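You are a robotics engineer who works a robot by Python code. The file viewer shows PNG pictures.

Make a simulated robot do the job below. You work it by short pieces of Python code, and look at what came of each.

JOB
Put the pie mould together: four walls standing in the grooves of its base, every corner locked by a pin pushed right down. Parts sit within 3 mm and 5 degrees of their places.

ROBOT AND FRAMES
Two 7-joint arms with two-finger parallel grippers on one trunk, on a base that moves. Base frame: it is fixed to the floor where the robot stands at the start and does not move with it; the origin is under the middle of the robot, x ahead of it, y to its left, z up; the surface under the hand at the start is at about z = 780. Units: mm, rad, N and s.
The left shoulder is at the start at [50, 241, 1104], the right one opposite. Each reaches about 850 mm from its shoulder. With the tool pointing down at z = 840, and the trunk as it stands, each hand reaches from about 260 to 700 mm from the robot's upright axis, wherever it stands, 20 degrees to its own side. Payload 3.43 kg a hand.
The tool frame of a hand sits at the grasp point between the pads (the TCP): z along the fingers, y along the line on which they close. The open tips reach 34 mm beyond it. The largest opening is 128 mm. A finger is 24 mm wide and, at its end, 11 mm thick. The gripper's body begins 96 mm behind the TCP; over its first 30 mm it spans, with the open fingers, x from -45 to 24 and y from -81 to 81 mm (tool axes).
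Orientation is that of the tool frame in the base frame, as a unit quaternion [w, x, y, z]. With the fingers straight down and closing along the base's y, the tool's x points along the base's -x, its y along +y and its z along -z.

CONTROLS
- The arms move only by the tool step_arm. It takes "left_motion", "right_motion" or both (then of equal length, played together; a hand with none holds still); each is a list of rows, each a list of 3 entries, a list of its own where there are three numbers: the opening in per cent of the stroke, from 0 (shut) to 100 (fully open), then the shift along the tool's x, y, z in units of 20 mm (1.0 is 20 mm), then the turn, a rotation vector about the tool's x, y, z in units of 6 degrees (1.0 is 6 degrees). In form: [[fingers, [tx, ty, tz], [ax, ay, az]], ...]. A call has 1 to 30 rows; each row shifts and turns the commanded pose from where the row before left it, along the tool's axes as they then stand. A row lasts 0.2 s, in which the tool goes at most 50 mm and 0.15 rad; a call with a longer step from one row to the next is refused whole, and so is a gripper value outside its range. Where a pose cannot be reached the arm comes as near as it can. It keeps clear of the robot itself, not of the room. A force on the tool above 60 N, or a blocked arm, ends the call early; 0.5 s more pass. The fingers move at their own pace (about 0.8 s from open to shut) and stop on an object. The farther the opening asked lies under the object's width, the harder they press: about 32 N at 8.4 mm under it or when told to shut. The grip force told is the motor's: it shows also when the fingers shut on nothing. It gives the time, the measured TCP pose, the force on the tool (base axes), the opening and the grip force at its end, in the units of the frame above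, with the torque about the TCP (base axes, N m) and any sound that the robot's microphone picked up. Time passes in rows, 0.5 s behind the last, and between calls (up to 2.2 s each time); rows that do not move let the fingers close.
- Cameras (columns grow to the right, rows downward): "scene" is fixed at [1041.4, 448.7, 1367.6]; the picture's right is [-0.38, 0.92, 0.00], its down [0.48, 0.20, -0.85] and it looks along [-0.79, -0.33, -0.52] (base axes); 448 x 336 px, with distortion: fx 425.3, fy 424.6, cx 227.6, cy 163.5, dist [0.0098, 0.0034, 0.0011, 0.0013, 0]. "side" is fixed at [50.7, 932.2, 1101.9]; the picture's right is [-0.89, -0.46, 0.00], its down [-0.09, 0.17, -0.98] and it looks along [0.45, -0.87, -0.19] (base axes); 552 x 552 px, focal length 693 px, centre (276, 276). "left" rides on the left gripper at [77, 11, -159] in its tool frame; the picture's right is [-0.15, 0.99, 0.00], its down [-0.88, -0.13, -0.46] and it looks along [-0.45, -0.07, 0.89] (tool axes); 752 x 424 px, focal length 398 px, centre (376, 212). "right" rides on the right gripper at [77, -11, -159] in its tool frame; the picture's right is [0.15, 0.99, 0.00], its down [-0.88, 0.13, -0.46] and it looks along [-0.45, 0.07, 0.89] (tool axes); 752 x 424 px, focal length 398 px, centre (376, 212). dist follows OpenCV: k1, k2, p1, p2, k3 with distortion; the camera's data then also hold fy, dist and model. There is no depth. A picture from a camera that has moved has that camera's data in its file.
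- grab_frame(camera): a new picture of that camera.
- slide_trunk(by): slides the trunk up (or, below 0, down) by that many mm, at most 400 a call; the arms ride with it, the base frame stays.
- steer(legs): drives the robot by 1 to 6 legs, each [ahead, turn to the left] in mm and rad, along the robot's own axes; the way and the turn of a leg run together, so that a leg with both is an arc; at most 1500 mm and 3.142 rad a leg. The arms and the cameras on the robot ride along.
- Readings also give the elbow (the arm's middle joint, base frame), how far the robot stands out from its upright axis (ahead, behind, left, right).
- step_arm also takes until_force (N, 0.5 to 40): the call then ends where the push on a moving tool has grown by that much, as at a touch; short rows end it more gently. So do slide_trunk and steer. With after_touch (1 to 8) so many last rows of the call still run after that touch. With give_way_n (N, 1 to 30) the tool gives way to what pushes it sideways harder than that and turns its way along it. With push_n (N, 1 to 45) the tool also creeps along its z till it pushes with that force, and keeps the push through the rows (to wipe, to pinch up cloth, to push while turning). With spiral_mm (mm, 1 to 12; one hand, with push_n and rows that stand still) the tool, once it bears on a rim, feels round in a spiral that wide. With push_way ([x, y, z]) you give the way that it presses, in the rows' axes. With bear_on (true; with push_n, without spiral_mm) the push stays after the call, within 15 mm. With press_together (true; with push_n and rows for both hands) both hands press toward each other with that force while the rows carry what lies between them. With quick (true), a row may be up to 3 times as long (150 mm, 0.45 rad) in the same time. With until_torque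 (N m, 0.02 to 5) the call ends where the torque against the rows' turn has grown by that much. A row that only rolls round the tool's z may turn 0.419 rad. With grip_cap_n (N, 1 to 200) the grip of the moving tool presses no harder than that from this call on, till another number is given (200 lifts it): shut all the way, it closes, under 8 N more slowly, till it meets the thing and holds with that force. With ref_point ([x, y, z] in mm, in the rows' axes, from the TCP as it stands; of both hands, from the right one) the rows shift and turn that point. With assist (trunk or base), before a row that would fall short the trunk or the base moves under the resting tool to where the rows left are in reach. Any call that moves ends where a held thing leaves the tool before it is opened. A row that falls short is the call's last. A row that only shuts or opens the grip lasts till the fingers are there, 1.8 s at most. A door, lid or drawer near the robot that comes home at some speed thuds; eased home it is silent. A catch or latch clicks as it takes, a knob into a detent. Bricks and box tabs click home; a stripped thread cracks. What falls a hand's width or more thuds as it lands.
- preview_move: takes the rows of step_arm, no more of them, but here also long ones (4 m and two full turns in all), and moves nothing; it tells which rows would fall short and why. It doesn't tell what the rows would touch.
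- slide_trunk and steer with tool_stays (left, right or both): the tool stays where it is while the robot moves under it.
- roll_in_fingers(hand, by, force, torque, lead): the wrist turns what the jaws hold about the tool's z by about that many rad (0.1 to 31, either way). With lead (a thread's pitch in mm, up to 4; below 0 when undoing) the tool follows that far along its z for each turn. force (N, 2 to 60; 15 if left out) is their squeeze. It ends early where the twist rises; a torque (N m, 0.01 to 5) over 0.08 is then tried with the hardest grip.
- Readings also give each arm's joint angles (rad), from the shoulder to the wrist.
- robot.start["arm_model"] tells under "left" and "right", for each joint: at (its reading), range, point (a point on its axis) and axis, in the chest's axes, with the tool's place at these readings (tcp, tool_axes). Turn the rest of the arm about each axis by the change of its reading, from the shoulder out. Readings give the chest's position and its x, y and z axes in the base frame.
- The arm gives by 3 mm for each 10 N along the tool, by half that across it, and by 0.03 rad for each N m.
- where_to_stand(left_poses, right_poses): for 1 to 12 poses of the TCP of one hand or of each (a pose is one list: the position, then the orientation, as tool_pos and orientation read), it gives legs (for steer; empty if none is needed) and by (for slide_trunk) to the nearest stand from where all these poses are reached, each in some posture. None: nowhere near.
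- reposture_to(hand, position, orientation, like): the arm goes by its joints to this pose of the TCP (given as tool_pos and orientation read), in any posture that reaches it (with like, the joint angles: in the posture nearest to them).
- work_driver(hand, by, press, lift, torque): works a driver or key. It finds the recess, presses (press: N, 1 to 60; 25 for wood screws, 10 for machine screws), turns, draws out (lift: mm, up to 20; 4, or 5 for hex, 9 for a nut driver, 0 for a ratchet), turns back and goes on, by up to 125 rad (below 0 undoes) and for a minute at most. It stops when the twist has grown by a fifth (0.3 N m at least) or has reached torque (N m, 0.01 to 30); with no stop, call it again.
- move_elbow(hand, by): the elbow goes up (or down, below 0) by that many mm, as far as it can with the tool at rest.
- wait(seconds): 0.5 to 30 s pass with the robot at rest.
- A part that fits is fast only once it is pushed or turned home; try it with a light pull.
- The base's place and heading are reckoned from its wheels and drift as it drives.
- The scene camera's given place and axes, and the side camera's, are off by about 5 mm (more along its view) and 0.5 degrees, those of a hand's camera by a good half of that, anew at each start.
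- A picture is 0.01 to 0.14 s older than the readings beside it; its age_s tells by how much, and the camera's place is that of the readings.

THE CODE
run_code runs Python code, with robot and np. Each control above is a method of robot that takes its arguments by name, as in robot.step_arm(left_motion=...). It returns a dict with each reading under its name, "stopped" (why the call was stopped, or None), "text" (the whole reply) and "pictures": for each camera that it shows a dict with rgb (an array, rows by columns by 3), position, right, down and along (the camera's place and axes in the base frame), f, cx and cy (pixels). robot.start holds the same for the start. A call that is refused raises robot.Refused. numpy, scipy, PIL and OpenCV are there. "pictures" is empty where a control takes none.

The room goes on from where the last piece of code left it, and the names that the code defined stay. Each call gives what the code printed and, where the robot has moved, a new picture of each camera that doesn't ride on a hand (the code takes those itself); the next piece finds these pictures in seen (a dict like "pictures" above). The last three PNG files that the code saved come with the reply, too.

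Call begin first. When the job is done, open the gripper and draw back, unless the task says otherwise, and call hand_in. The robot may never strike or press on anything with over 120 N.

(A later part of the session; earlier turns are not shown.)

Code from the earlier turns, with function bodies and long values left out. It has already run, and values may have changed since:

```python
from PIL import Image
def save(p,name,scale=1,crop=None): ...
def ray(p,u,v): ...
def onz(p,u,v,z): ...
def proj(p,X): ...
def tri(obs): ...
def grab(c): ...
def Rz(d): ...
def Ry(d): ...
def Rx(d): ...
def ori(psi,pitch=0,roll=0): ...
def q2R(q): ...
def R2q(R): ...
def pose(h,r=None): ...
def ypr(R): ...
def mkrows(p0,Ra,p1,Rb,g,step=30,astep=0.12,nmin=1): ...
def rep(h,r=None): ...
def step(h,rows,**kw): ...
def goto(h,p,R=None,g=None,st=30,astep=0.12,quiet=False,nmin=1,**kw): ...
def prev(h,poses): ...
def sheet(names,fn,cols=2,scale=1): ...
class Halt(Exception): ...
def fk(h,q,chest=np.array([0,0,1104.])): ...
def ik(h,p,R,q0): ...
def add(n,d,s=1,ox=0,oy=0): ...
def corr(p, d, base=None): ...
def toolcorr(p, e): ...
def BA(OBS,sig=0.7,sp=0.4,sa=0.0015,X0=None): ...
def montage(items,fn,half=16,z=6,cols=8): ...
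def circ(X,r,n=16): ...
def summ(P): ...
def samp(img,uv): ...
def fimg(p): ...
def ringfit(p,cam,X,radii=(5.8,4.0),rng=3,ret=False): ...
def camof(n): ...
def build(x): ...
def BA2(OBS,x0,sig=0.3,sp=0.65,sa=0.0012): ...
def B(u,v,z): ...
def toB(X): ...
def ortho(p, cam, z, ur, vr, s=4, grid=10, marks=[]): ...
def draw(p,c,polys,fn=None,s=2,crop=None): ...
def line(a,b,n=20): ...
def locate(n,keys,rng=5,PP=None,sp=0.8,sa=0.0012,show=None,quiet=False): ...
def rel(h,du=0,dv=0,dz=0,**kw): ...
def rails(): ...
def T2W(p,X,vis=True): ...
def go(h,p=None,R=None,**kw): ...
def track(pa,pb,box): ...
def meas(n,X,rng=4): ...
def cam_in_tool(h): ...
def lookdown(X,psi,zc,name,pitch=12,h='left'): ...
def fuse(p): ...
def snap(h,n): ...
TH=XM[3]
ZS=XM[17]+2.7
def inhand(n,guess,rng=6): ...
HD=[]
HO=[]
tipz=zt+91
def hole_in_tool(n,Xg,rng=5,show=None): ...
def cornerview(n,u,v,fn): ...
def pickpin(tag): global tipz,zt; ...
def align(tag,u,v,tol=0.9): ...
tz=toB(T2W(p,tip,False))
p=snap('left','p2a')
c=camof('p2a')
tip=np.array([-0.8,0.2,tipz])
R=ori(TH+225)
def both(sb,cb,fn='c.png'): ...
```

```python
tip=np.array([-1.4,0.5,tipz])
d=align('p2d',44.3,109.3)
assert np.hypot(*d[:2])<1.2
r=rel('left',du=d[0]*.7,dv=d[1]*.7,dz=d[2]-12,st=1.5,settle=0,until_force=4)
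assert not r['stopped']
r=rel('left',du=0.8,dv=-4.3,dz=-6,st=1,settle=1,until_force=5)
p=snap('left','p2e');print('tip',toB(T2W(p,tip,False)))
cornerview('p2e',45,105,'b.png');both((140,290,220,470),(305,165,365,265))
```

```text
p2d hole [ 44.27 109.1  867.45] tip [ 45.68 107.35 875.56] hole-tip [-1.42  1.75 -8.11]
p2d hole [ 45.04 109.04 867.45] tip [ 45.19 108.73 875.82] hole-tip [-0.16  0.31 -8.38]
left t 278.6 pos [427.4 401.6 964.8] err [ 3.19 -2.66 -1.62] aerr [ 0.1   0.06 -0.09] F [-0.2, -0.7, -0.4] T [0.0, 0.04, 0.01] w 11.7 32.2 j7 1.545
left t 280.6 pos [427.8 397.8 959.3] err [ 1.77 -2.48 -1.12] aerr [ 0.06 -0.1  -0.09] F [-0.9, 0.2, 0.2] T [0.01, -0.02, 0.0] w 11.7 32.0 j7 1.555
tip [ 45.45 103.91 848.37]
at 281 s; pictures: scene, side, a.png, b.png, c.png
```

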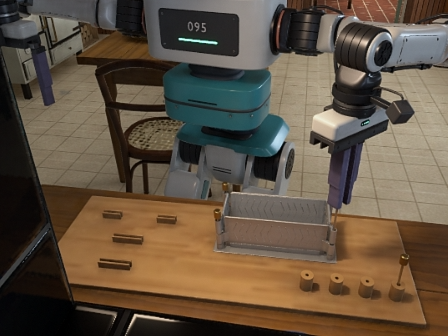

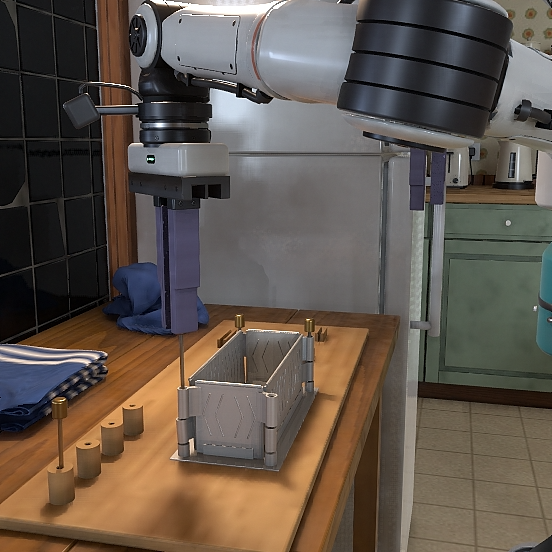

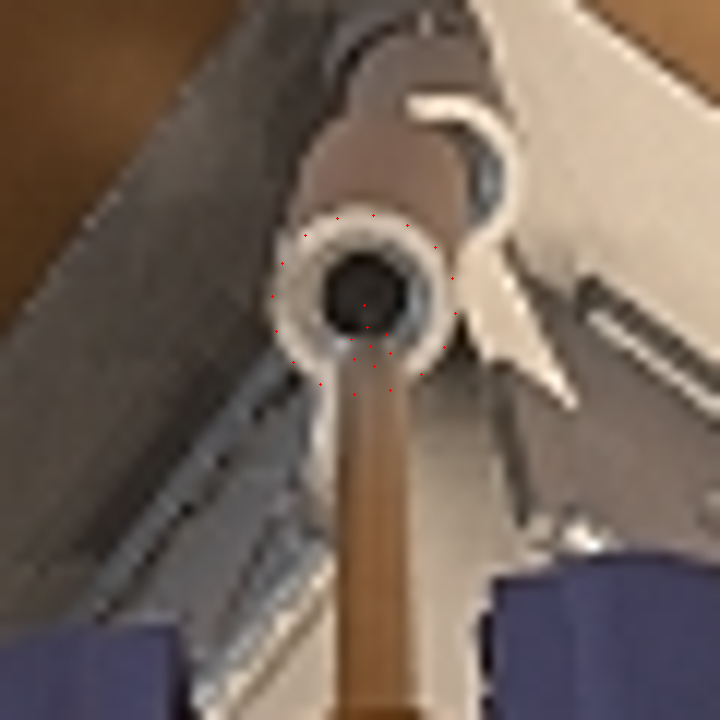

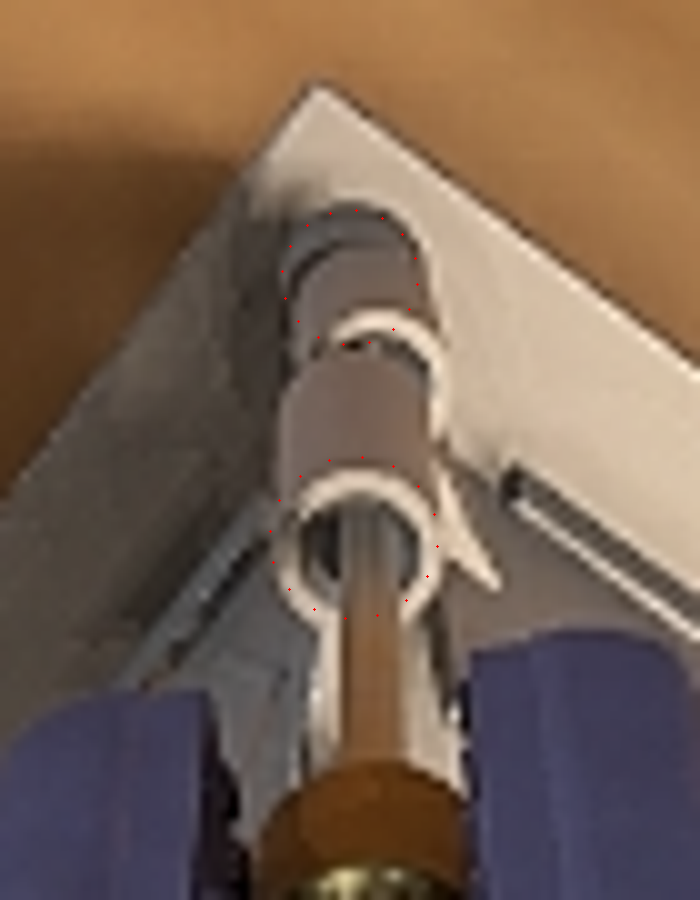

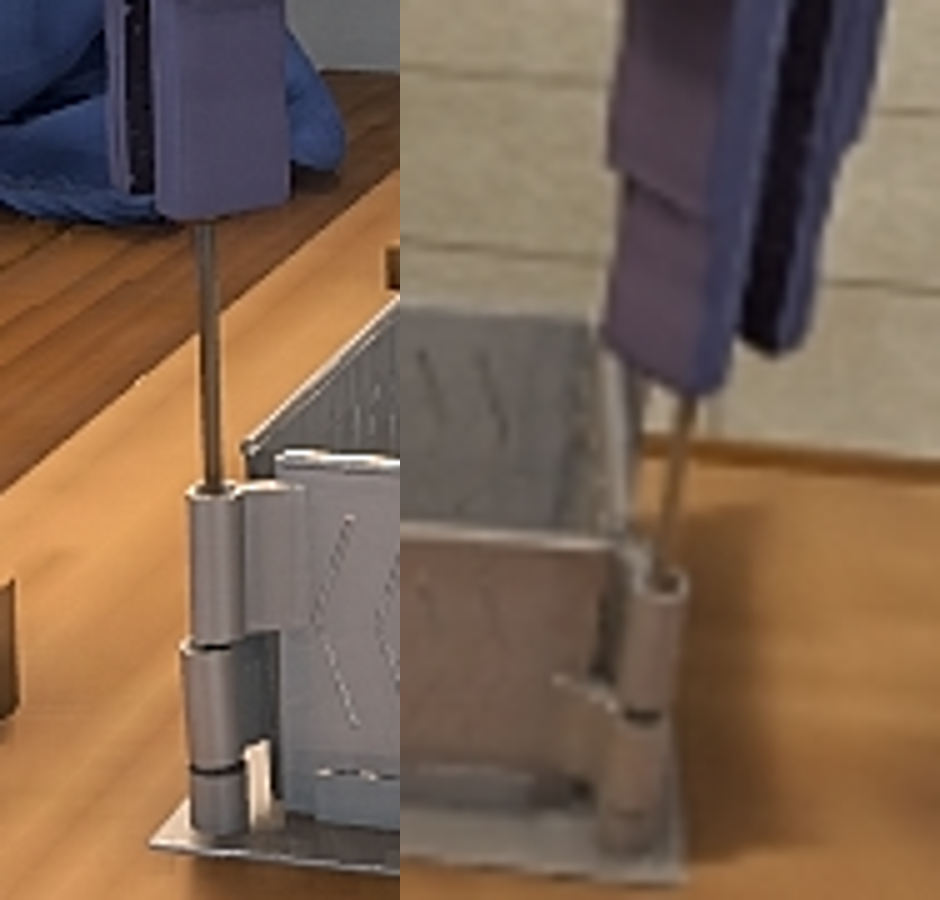

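```python
rel('left',du=0.3,dv=1.0,quiet=True)
r=rel('left',dz=-56,st=2,settle=0,until_force=7)
p=snap('left','p2f');tz=toB(T2W(p,tip,False));print('tip',tz)
if tz[2]<802:
    r=rel('left',dz=-6,st=1,settle=0,until_force=12)
    p=snap('left','p2g');print('tip',toB(T2W(p,tip,False)))
cornerview('p2f',45,105,'a.png');both((140,290,220,470),(305,165,365,265))
```

```text
STOPPED stopped in row 28 (left hand): the force on the tool changed by as much as was asked; the commanded pose now lies on the row's line, as far along as the tool got
left t 287.2 pos [428.6 398.8 907.2] err [ 2.53 -2.53  2.78] aerr [ 0.06 -0.1  -0.09] F [-0.5, 1.3, -0.1] T [0.0, 0.0, 0.01] w 11.7 31.2 j7 1.555
tip [ 46.42 104.91 797.26]
STOPPED stopped in row 6 (left hand): the force on the tool changed by as much as was asked; the commanded pose now lies on the row's line, as far along as the tool got
left t 289.2 pos [428.6 399.2 907.1] err [ 2.53 -2.13  5.9 ] aerr [-0.04 -0.16 -0.09] F [0.1, -0.9, 3.1] T [-0.05, -0.04, 0.01] w 11.7 31.8 j7 1.552
tip [ 45.67 105.51 797.83]
at 289 s; pictures: scene, side, a.png, c.png
```

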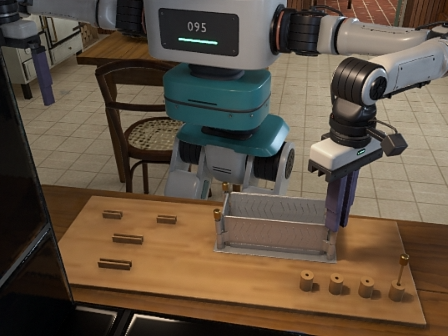

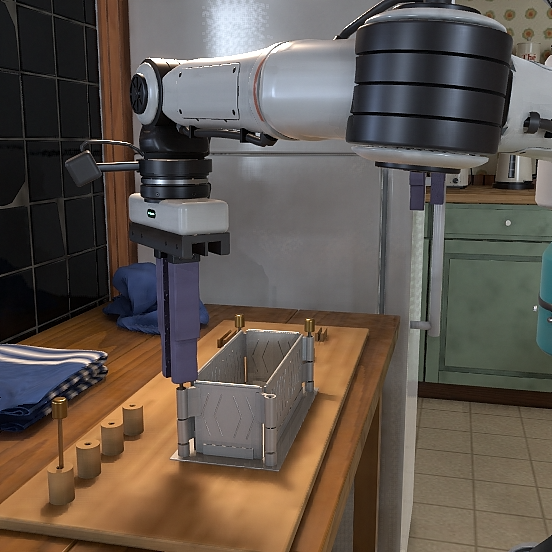

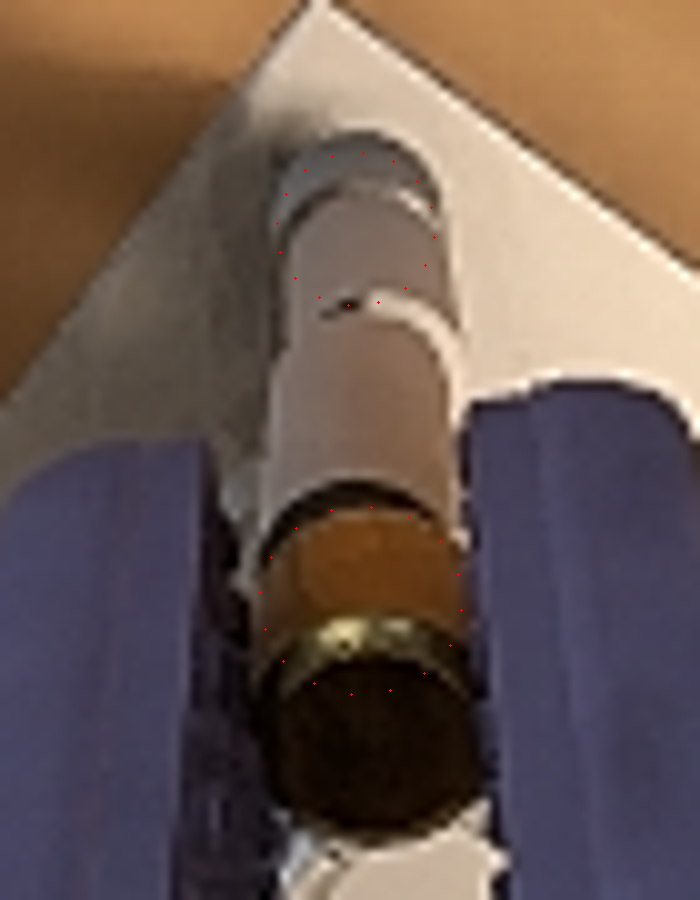

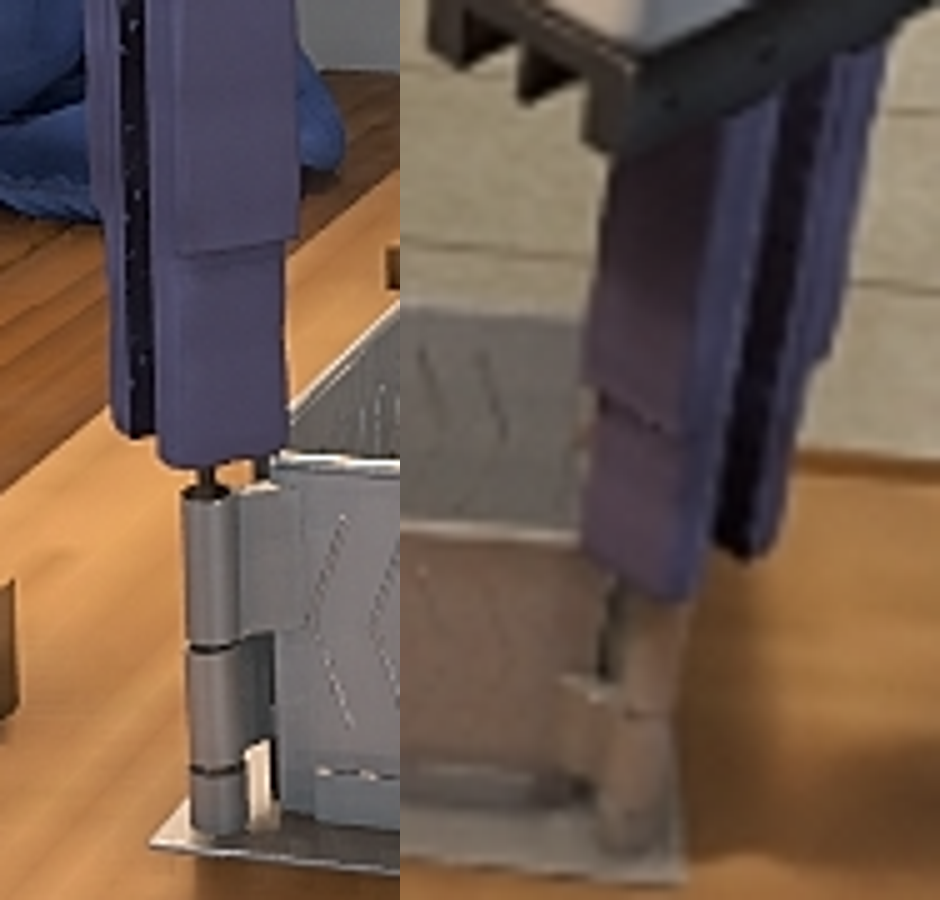

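```python
go('left',g=16,settle=1,quiet=True);go('left',g=25,settle=1)
rel('left',dz=50,st=15)
go('left',B(118.5,210.7,950),ori(TH+117),settle=1)
go('left',B(118.5,210.7,908.5),st=10,settle=2)
p=snap('left','p3a');c=camof('p3a');print(toB(p['tp']))
draw(p,c,[circ(HD[3],6),circ(HO[3],11)],'a.png',5,(300,60,460,260));
save(grab('side'),'b.png',6,(160,300,340,480))
```

```text
left t 290.9 pos [427.5 400.2 908.3] err [ 1.43 -1.13  1.2 ] aerr [-0.1  -0.06 -0.09] F [-0.8, -0.3, 0.3] T [-0.03, 0.0, -0.02] w 31.4 0.1 j7 1.55
left t 292.3 pos [428.8 399.3 958.2] err [ 2.73 -2.03  1.1 ] aerr [-0.04 -0.16 -0.09] F [-0.2, 0.9, 0.8] T [-0.05, 0.01, 0.0] w 31.4 0.0 j7 1.552
left t 295.9 pos [474.3 516.1 952.2] err [ 1.48 -2.09  2.2 ] aerr [-0.2  -0.16 -0.19] F [-0.8, -0.2, -0.1] T [-0.04, -0.03, 0.01] w 31.4 0.1 j7 -0.77
left t 297.4 pos [474.8 516.5 910.7] err [ 1.98 -1.69  2.2 ] aerr [-0.14 -0.31  0.06] F [0.5, 0.6, -0.8] T [-0.03, 0.04, 0.02] w 31.4 0.1 j7 -0.759
[119.71 208.31 910.42]
at 297 s; pictures: scene, side, a.png, b.png
```

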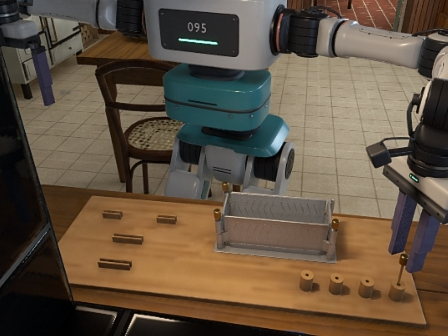

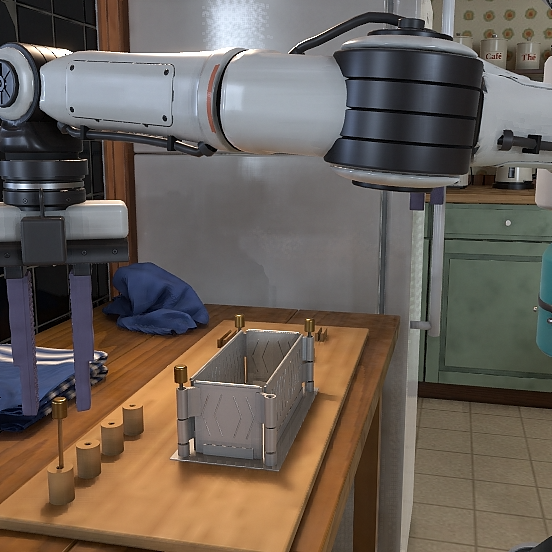

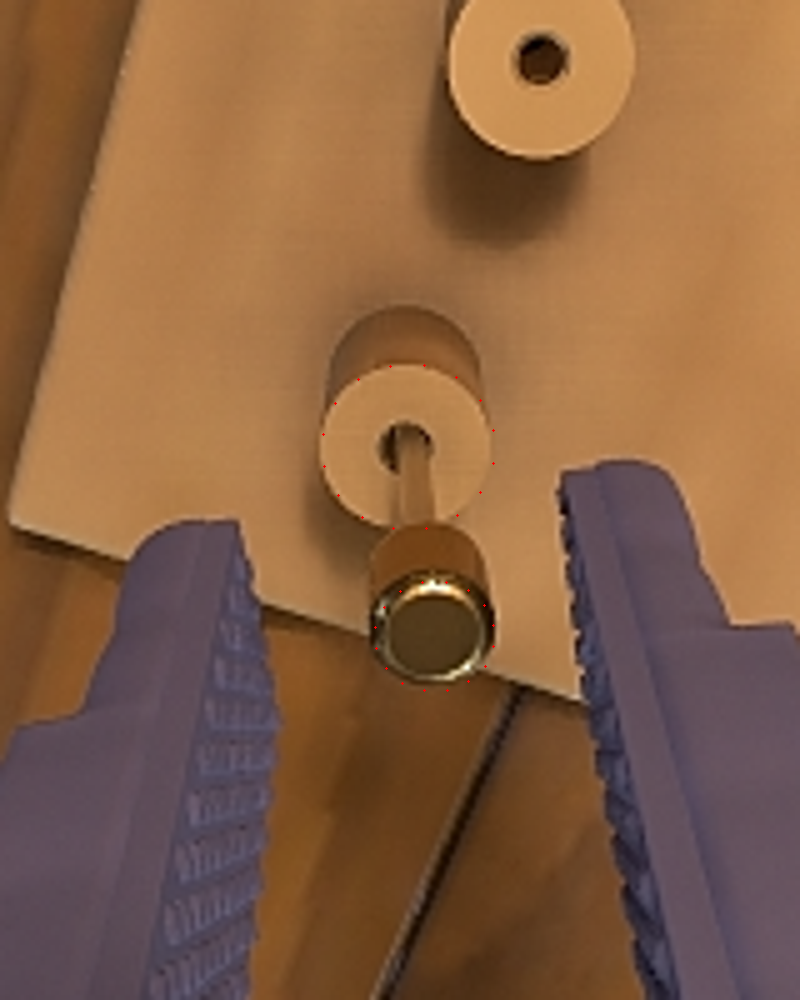

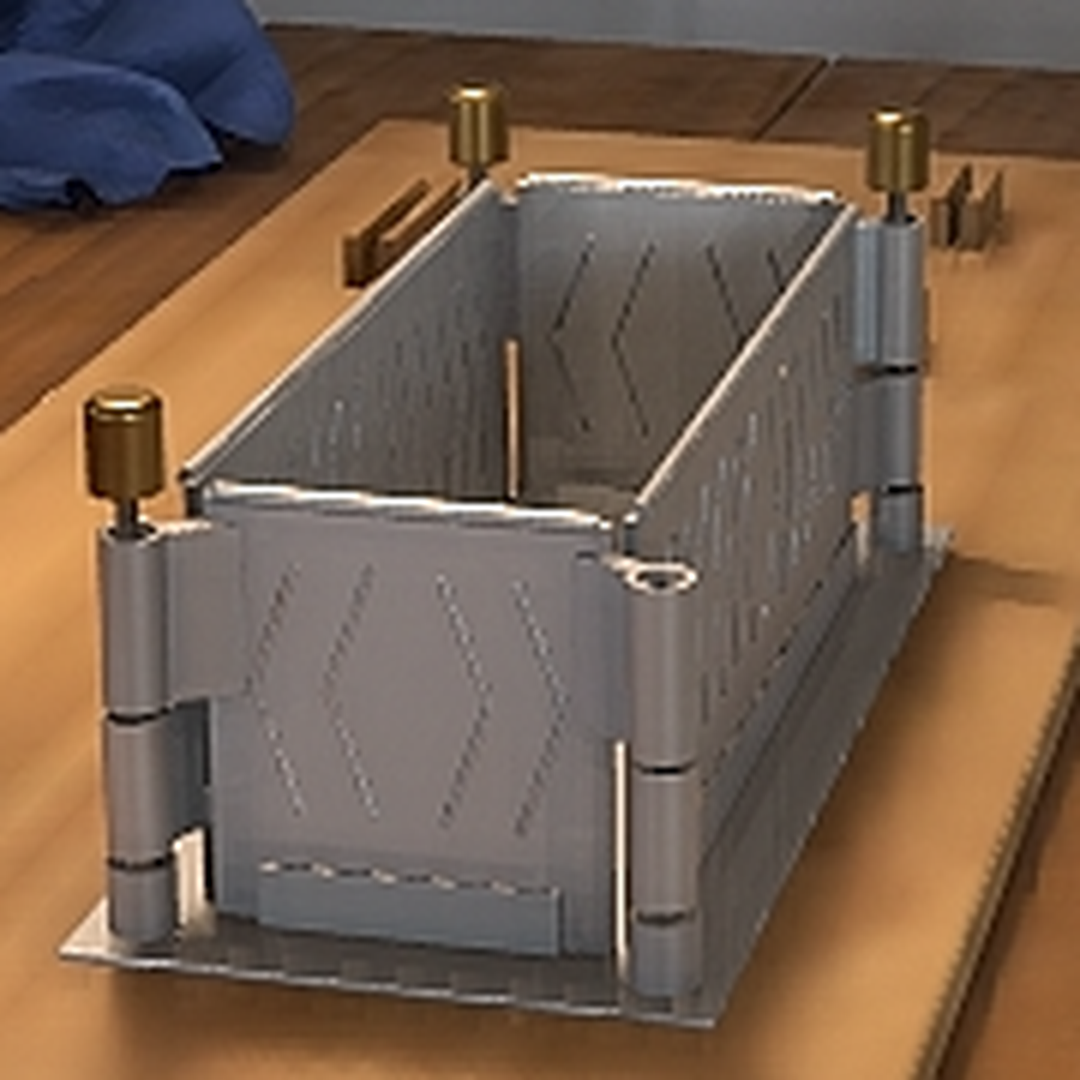

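```python
rel('left',du=0.1,dv=0.4,dz=-2,quiet=True)
pickpin('p3')
tip=np.array([-0.8,0.2,tipz]);R=ori(TH+135)
go('left',B(-44.5,107,ZS+30)-R@tip,R,settle=1)
go('left',B(-44.5,107,ZS+10)-R@tip,R,st=5,settle=2)
snap('left','p3d');d=hole_in_tool('p3d',B(-44.5,107,ZS),show='a.png')
both((230,290,310,470),(305,145,365,245))
```

```text
left t 299.4 pos [475.1 516.7 907.1] err [ 2.28 -1.9   0.6 ] aerr [-0.14 -0.31 -0.04] F [0.5, 0.4, -0.3] T [0.04, -0.01, 0.01] w 11.7 31.1 j7 -0.759
grip at [120.01 208.14 907.39]
left t 302.4 pos [ 474.9  517.1 1004.2] err [ 2.08 -1.5   2.7 ] aerr [-0.14 -0.31 -0.04] F [0.2, -0.5, -0.8] T [0.0, -0.02, -0.02] w 11.7 32.4 j7 -0.787
left t 304.3 pos [ 342.9  375.8 1008.1] err [ 2.33 -2.07  0.57] aerr [ 0.09  0.33 -0.23] F [-0.4, 0.6, -0.7] T [0.0, 0.02, 0.03] w 11.7 32.6 j7 0.173
left t 305.6 pos [343.5 375.2 988.4] err [ 2.93 -2.67  0.87] aerr [ 0.09  0.33 -0.11] F [-0.2, 0.0, 0.2] T [-0.02, 0.01, 0.0] w 11.7 31.8 j7 0.164
p3d hole [-44.25 106.54 867.45] tip [-42.99 104.44 878.61] hole-tip [ -1.25   2.1  -11.16]
at 306 s; pictures: scene, side, b.png, a.png, c.png
```

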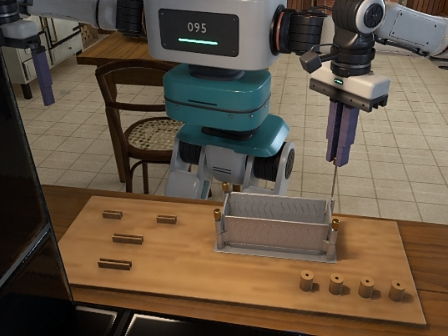

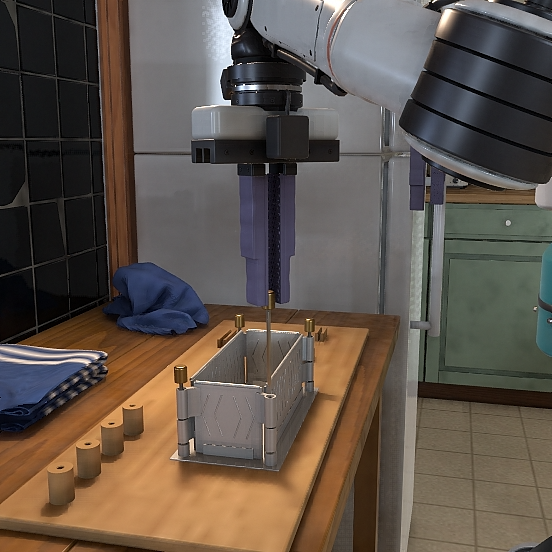

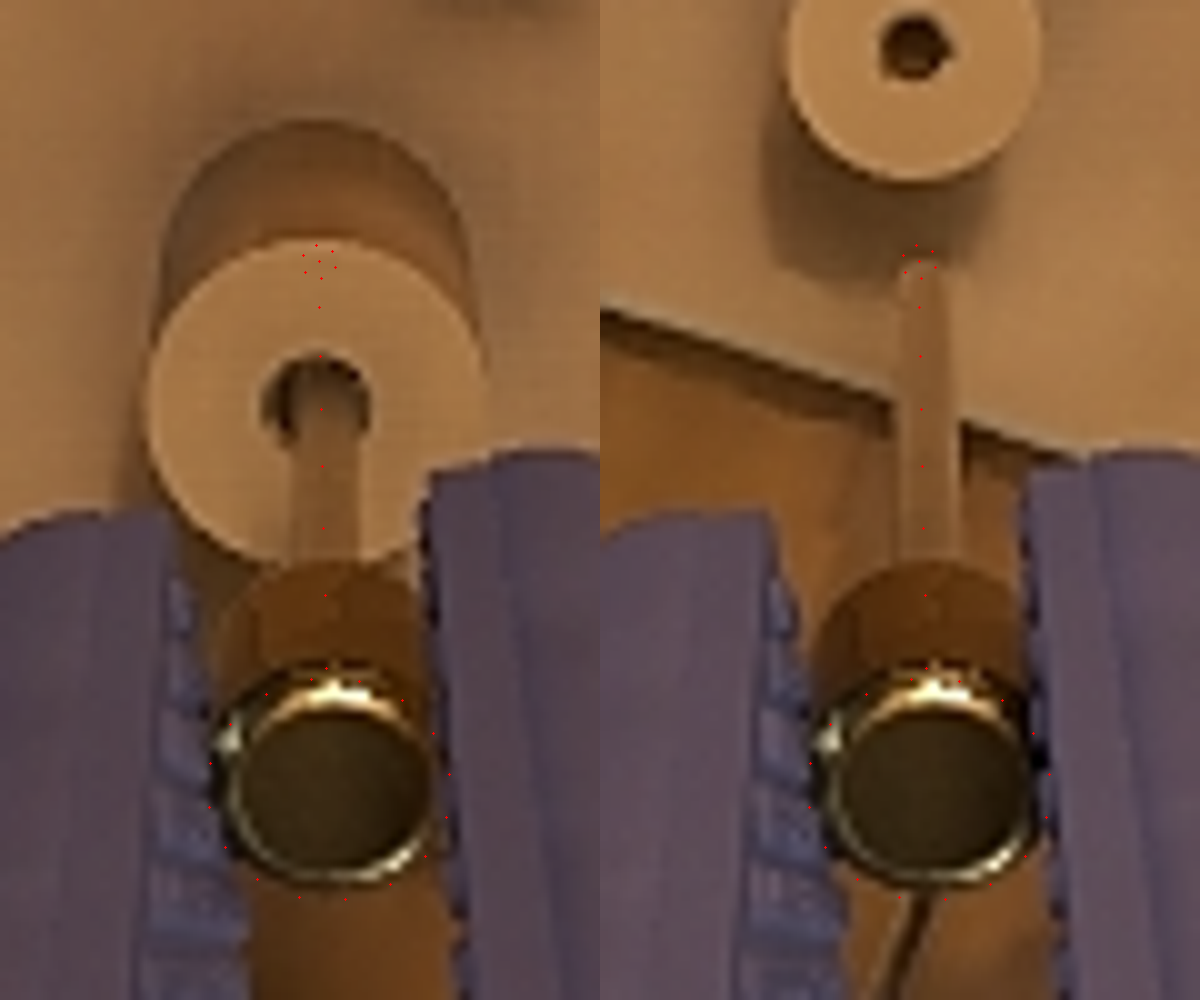

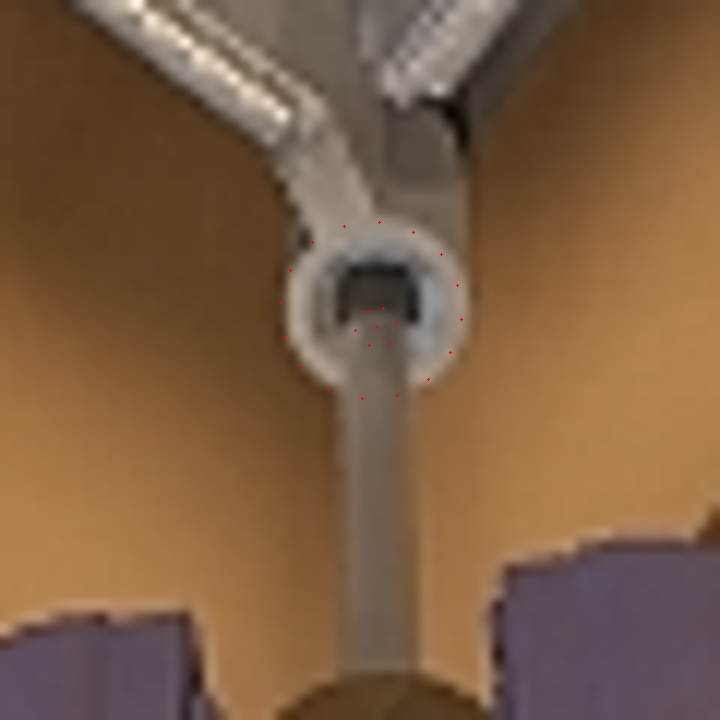

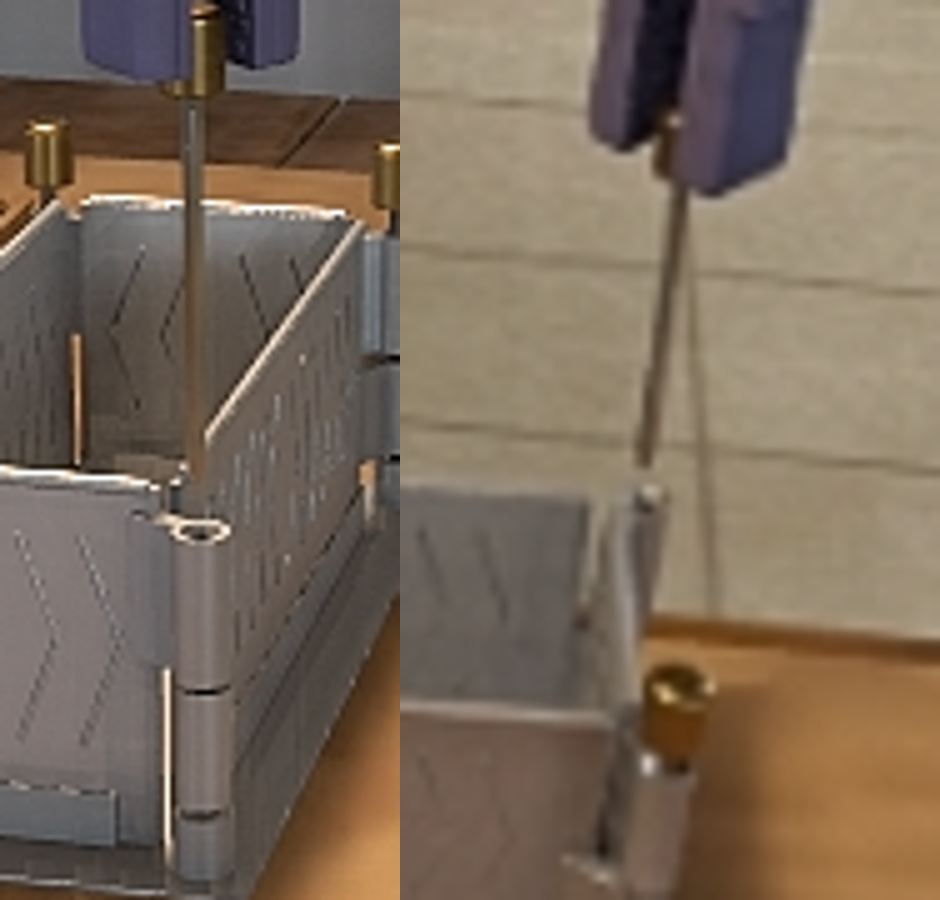

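```python
rel('left',du=-1.0,dv=1.4,dz=-4,settle=2)
d=align('p3d',-44.3,106.6)
assert np.hypot(*d[:2])<1.2
r=rel('left',du=d[0]*.7,dv=d[1]*.7,dz=d[2]-12,st=1.5,settle=0,until_force=4)
assert not r['stopped']
r=rel('left',du=-0.5,dv=-1.2,dz=-6,st=1,settle=1,until_force=5)
p=snap('left','p3e');print('tip',toB(T2W(p,tip,False)))
cornerview('p3e',-45,105,'b.png');both((230,290,310,470),(305,145,365,245))
```

```text
left t 306.3 pos [341.5 376.2 984.5] err [ 2.24 -2.78  0.97] aerr [ 0.09  0.33 -0.11] F [0.4, -0.6, -0.2] T [-0.02, -0.02, -0.01] w 11.7 31.7 j7 0.159
p3d hole [-44.31 106.5  867.45] tip [-44.01 105.52 874.55] hole-tip [-0.3   0.98 -7.11]
p3d hole [-45.44 107.77 867.45] tip [-44.76 107.24 876.23] hole-tip [-0.68  0.53 -8.79]
left t 310.2 pos [342.1 377.3 964.3] err [ 3.79 -2.58  1.55] aerr [-0.02  0.36 -0.11] F [0.2, 0.2, 0.1] T [-0.01, 0.0, -0.01] w 11.7 31.8 j7 0.145
left t 311.9 pos [340.9 376.8 958.1] err [ 2.79 -1.8   1.35] aerr [ 0.23  0.41 -0.11] F [0.4, 0.1, -0.6] T [0.0, 0.02, 0.02] w 11.7 32.2 j7 0.148
tip [-44.77 106.34 847.99]
at 312 s; pictures: scene, side, a.png, b.png, c.png
```

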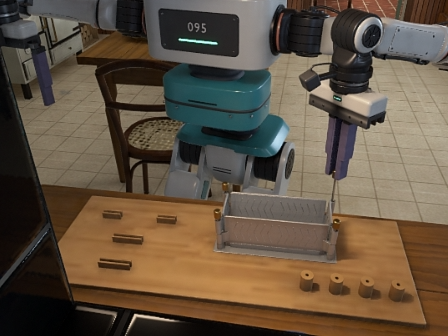

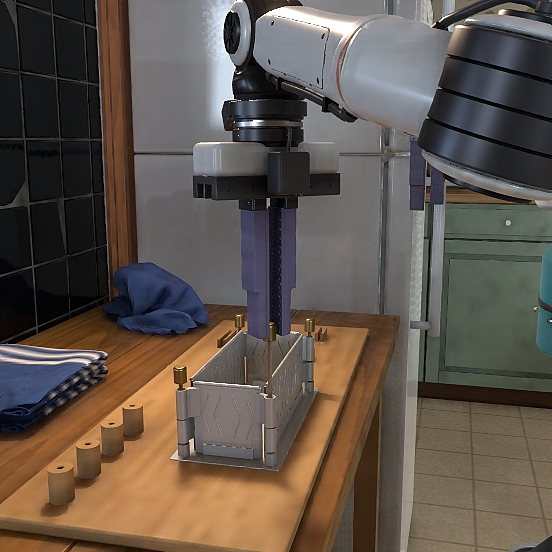

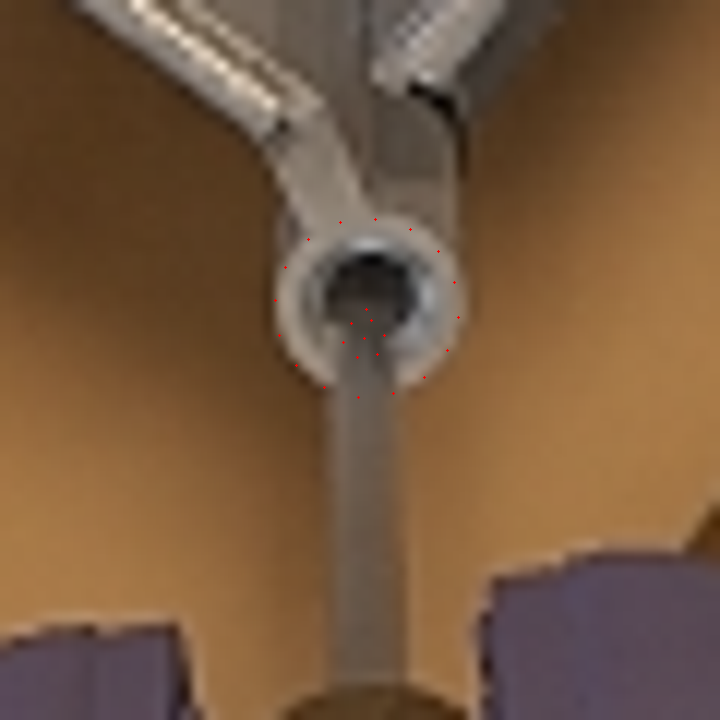

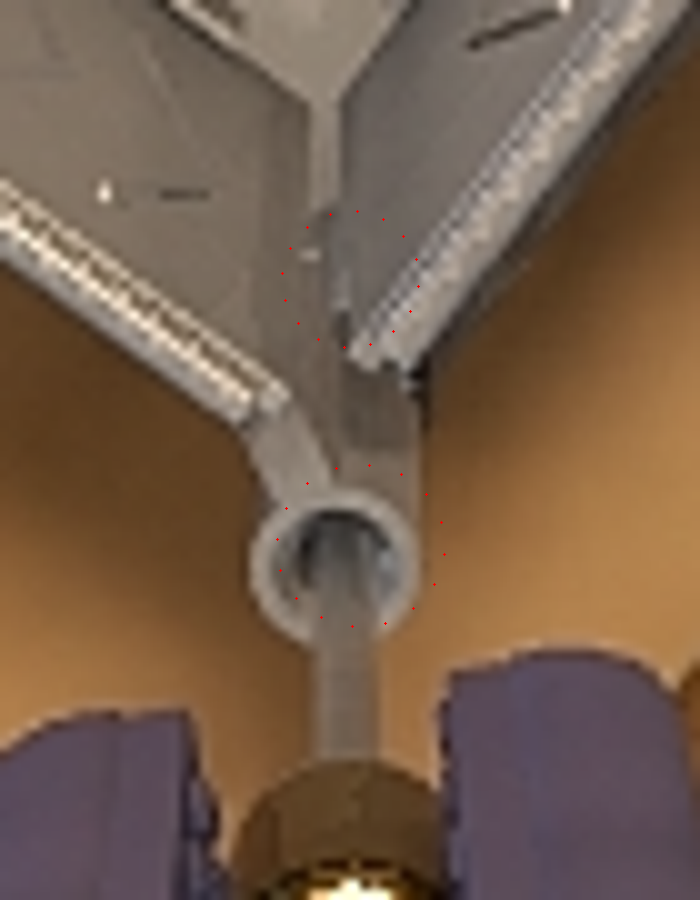

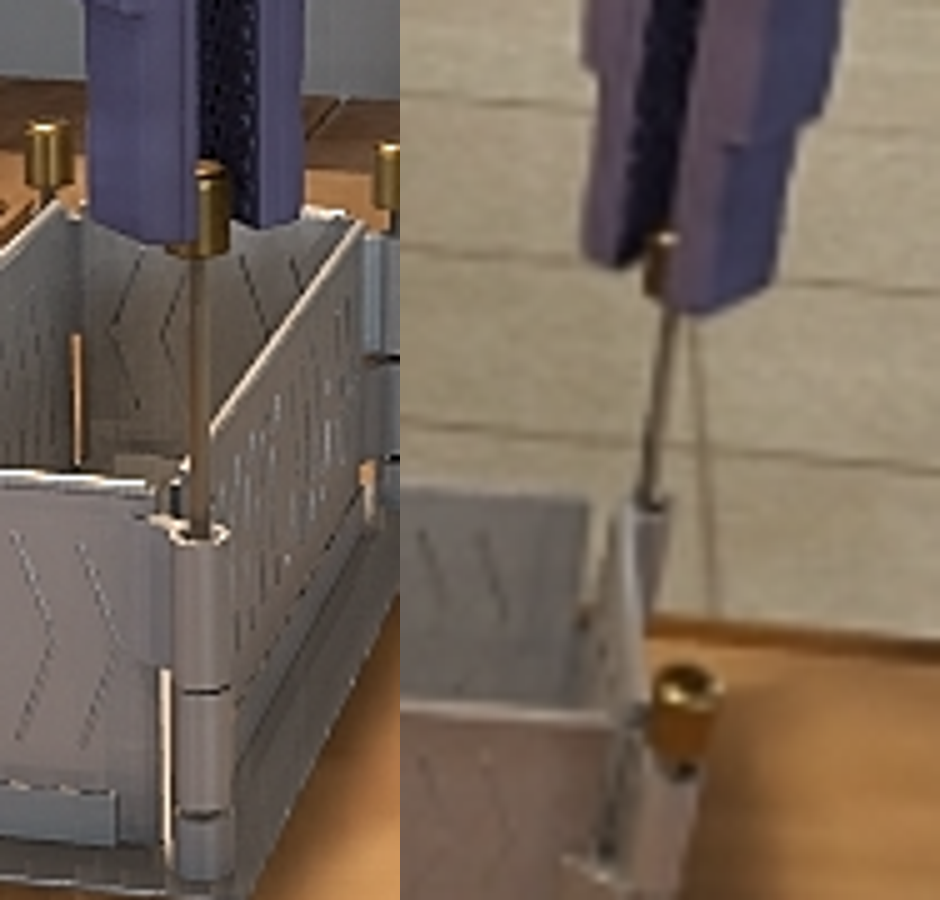

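```python
rel('left',du=-0.2,dv=-1.2,quiet=True)
r=rel('left',dz=-57,st=2,settle=0,until_force=7)
p=snap('left','p3f');tz=toB(T2W(p,tip,False));print('tip',tz)
if tz[2]<802:
    r=rel('left',dz=-6,st=1,settle=0,until_force=12)
    p=snap('left','p3g');print('tip',toB(T2W(p,tip,False)))
save(grab('side'),'b.png',6,(160,300,340,480))
```

```text
STOPPED stopped in row 27 (left hand): the force on the tool changed by as much as was asked; the commanded pose now lies on the row's line, as far along as the tool got
left t 318.4 pos [341.5 375.4 910.4] err [ 3.29 -1.98 10.65] aerr [ 0.17  0.19 -0.23] F [0.6, -0.5, 0.6] T [-0.01, -0.06, 0.03] w 11.7 32.3 j7 0.141
tip [-44.37 104.57 800.17]
STOPPED stopped in row 6 (left hand): the force on the tool changed by as much as was asked; the commanded pose now lies on the row's line, as far along as the tool got
left t 320.4 pos [341.8 374.2 908.3] err [ 3.59 -3.18  3.9 ] aerr [ 0.17  0.19 -0.23] F [0.7, -0.9, 3.6] T [-0.06, -0.05, 0.02] w 11.7 31.8 j7 0.141
tip [-44.66 103.64 798.74]
at 320 s; pictures: scene, side, b.png
```

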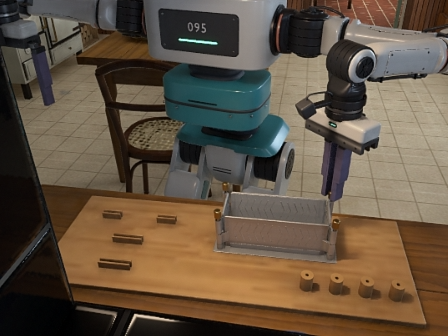

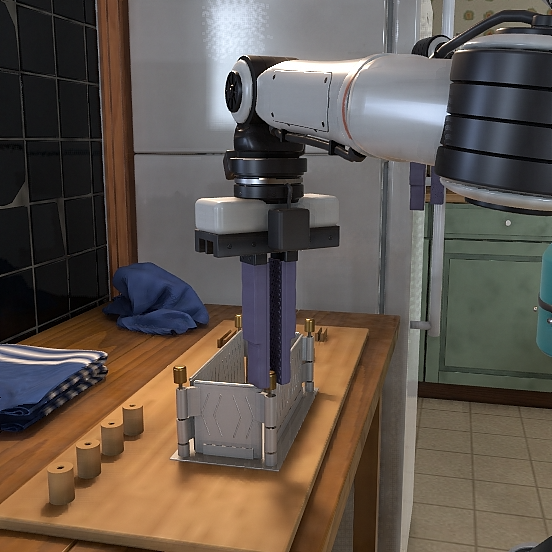

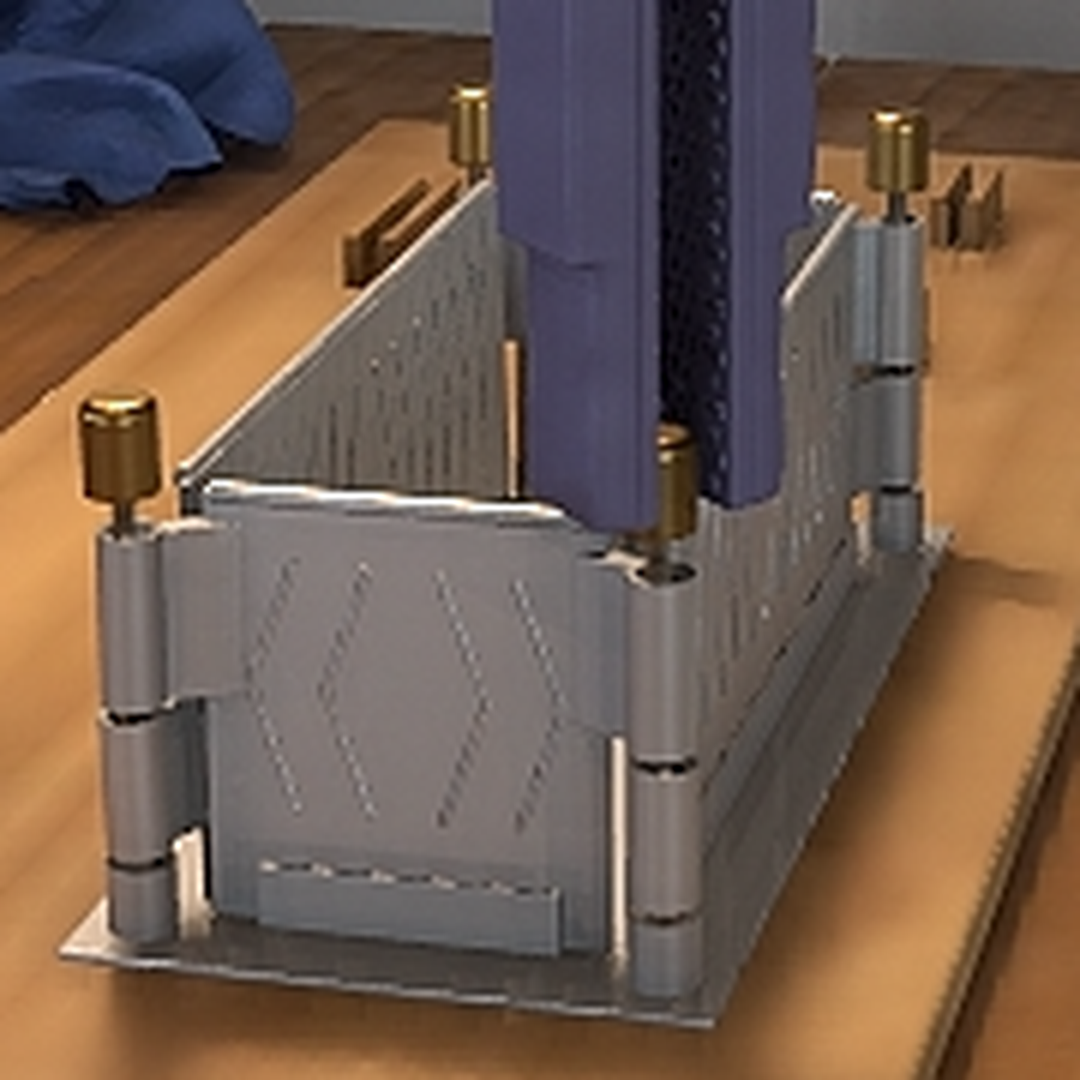

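```python
go('left',g=16,settle=1,quiet=True);go('left',g=25,settle=1)
rel('left',dz=70,st=15)
go('left',B(-10,0,1000),ori(TH+180,6),g=100,settle=2);snap('left','F1')
go('left',B(0,-50,1000),ori(TH+90,12),settle=2);snap('left','F2')
go('left',B(0,0,1000),ori(TH,10),settle=2);snap('left','F3')
go('left',B(-20,-10,1000),ori(TH+45,10),settle=2);snap('left','F4')
sheet(['F1','F2','F3','F4'],'a.png')
save(grab('side'),'b.png',6,(160,300,340,480))
save(grab('scene'),'c.png',10,(205,175,350,268))
```

```text
left t 322.1 pos [340.9 375.6 909.5] err [ 2.69 -1.78  1.2 ] aerr [ 0.2   0.3  -0.23] F [-0.3, -0.8, 0.3] T [-0.03, -0.01, 0.02] w 31.4 0.0 j7 0.141
left t 323.5 pos [340.9 374.6 980.1] err [ 2.69 -2.78  1.8 ] aerr [ 0.17  0.19 -0.23] F [0.1, -0.2, 1.5] T [0.0, -0.02, -0.01] w 31.4 0.1 j7 0.164
left t 325.5 pos [ 401.9  281.  1000.8] err [ 2.74 -1.64  0.8 ] aerr [ 0.07  0.12 -0.2 ] F [0.1, -0.2, 0.0] T [-0.01, 0.0, -0.01] w 127.9 0.1 j7 1.213
left t 328.8 pos [ 423.5  233.1 1001.4] err [ 2.53 -3.45  1.4 ] aerr [ 0.13  0.09 -0.13] F [-0.6, -0.3, 0.4] T [-0.03, 0.01, -0.01] w 127.9 0.0 j7 -0.379
left t 332.1 pos [ 411.5  283.6 1000. ] err [ 2.64 -1.47  0.  ] aerr [-0.32  0.25 -0.15] F [-0.5, 0.2, -0.3] T [0.0, 0.0, -0.01] w 127.9 0.1 j7 -2.066
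left t 334.0 pos [ 394.2  267.5 1000.5] err [ 2.32 -3.02  0.5 ] aerr [0.04 0.19 0.28] F [0.5, -0.1, 0.8] T [0.0, 0.04, 0.02] w 127.9 0.0 j7 -1.236
at 334 s; pictures: scene, side, a.png, b.png, c.png
```

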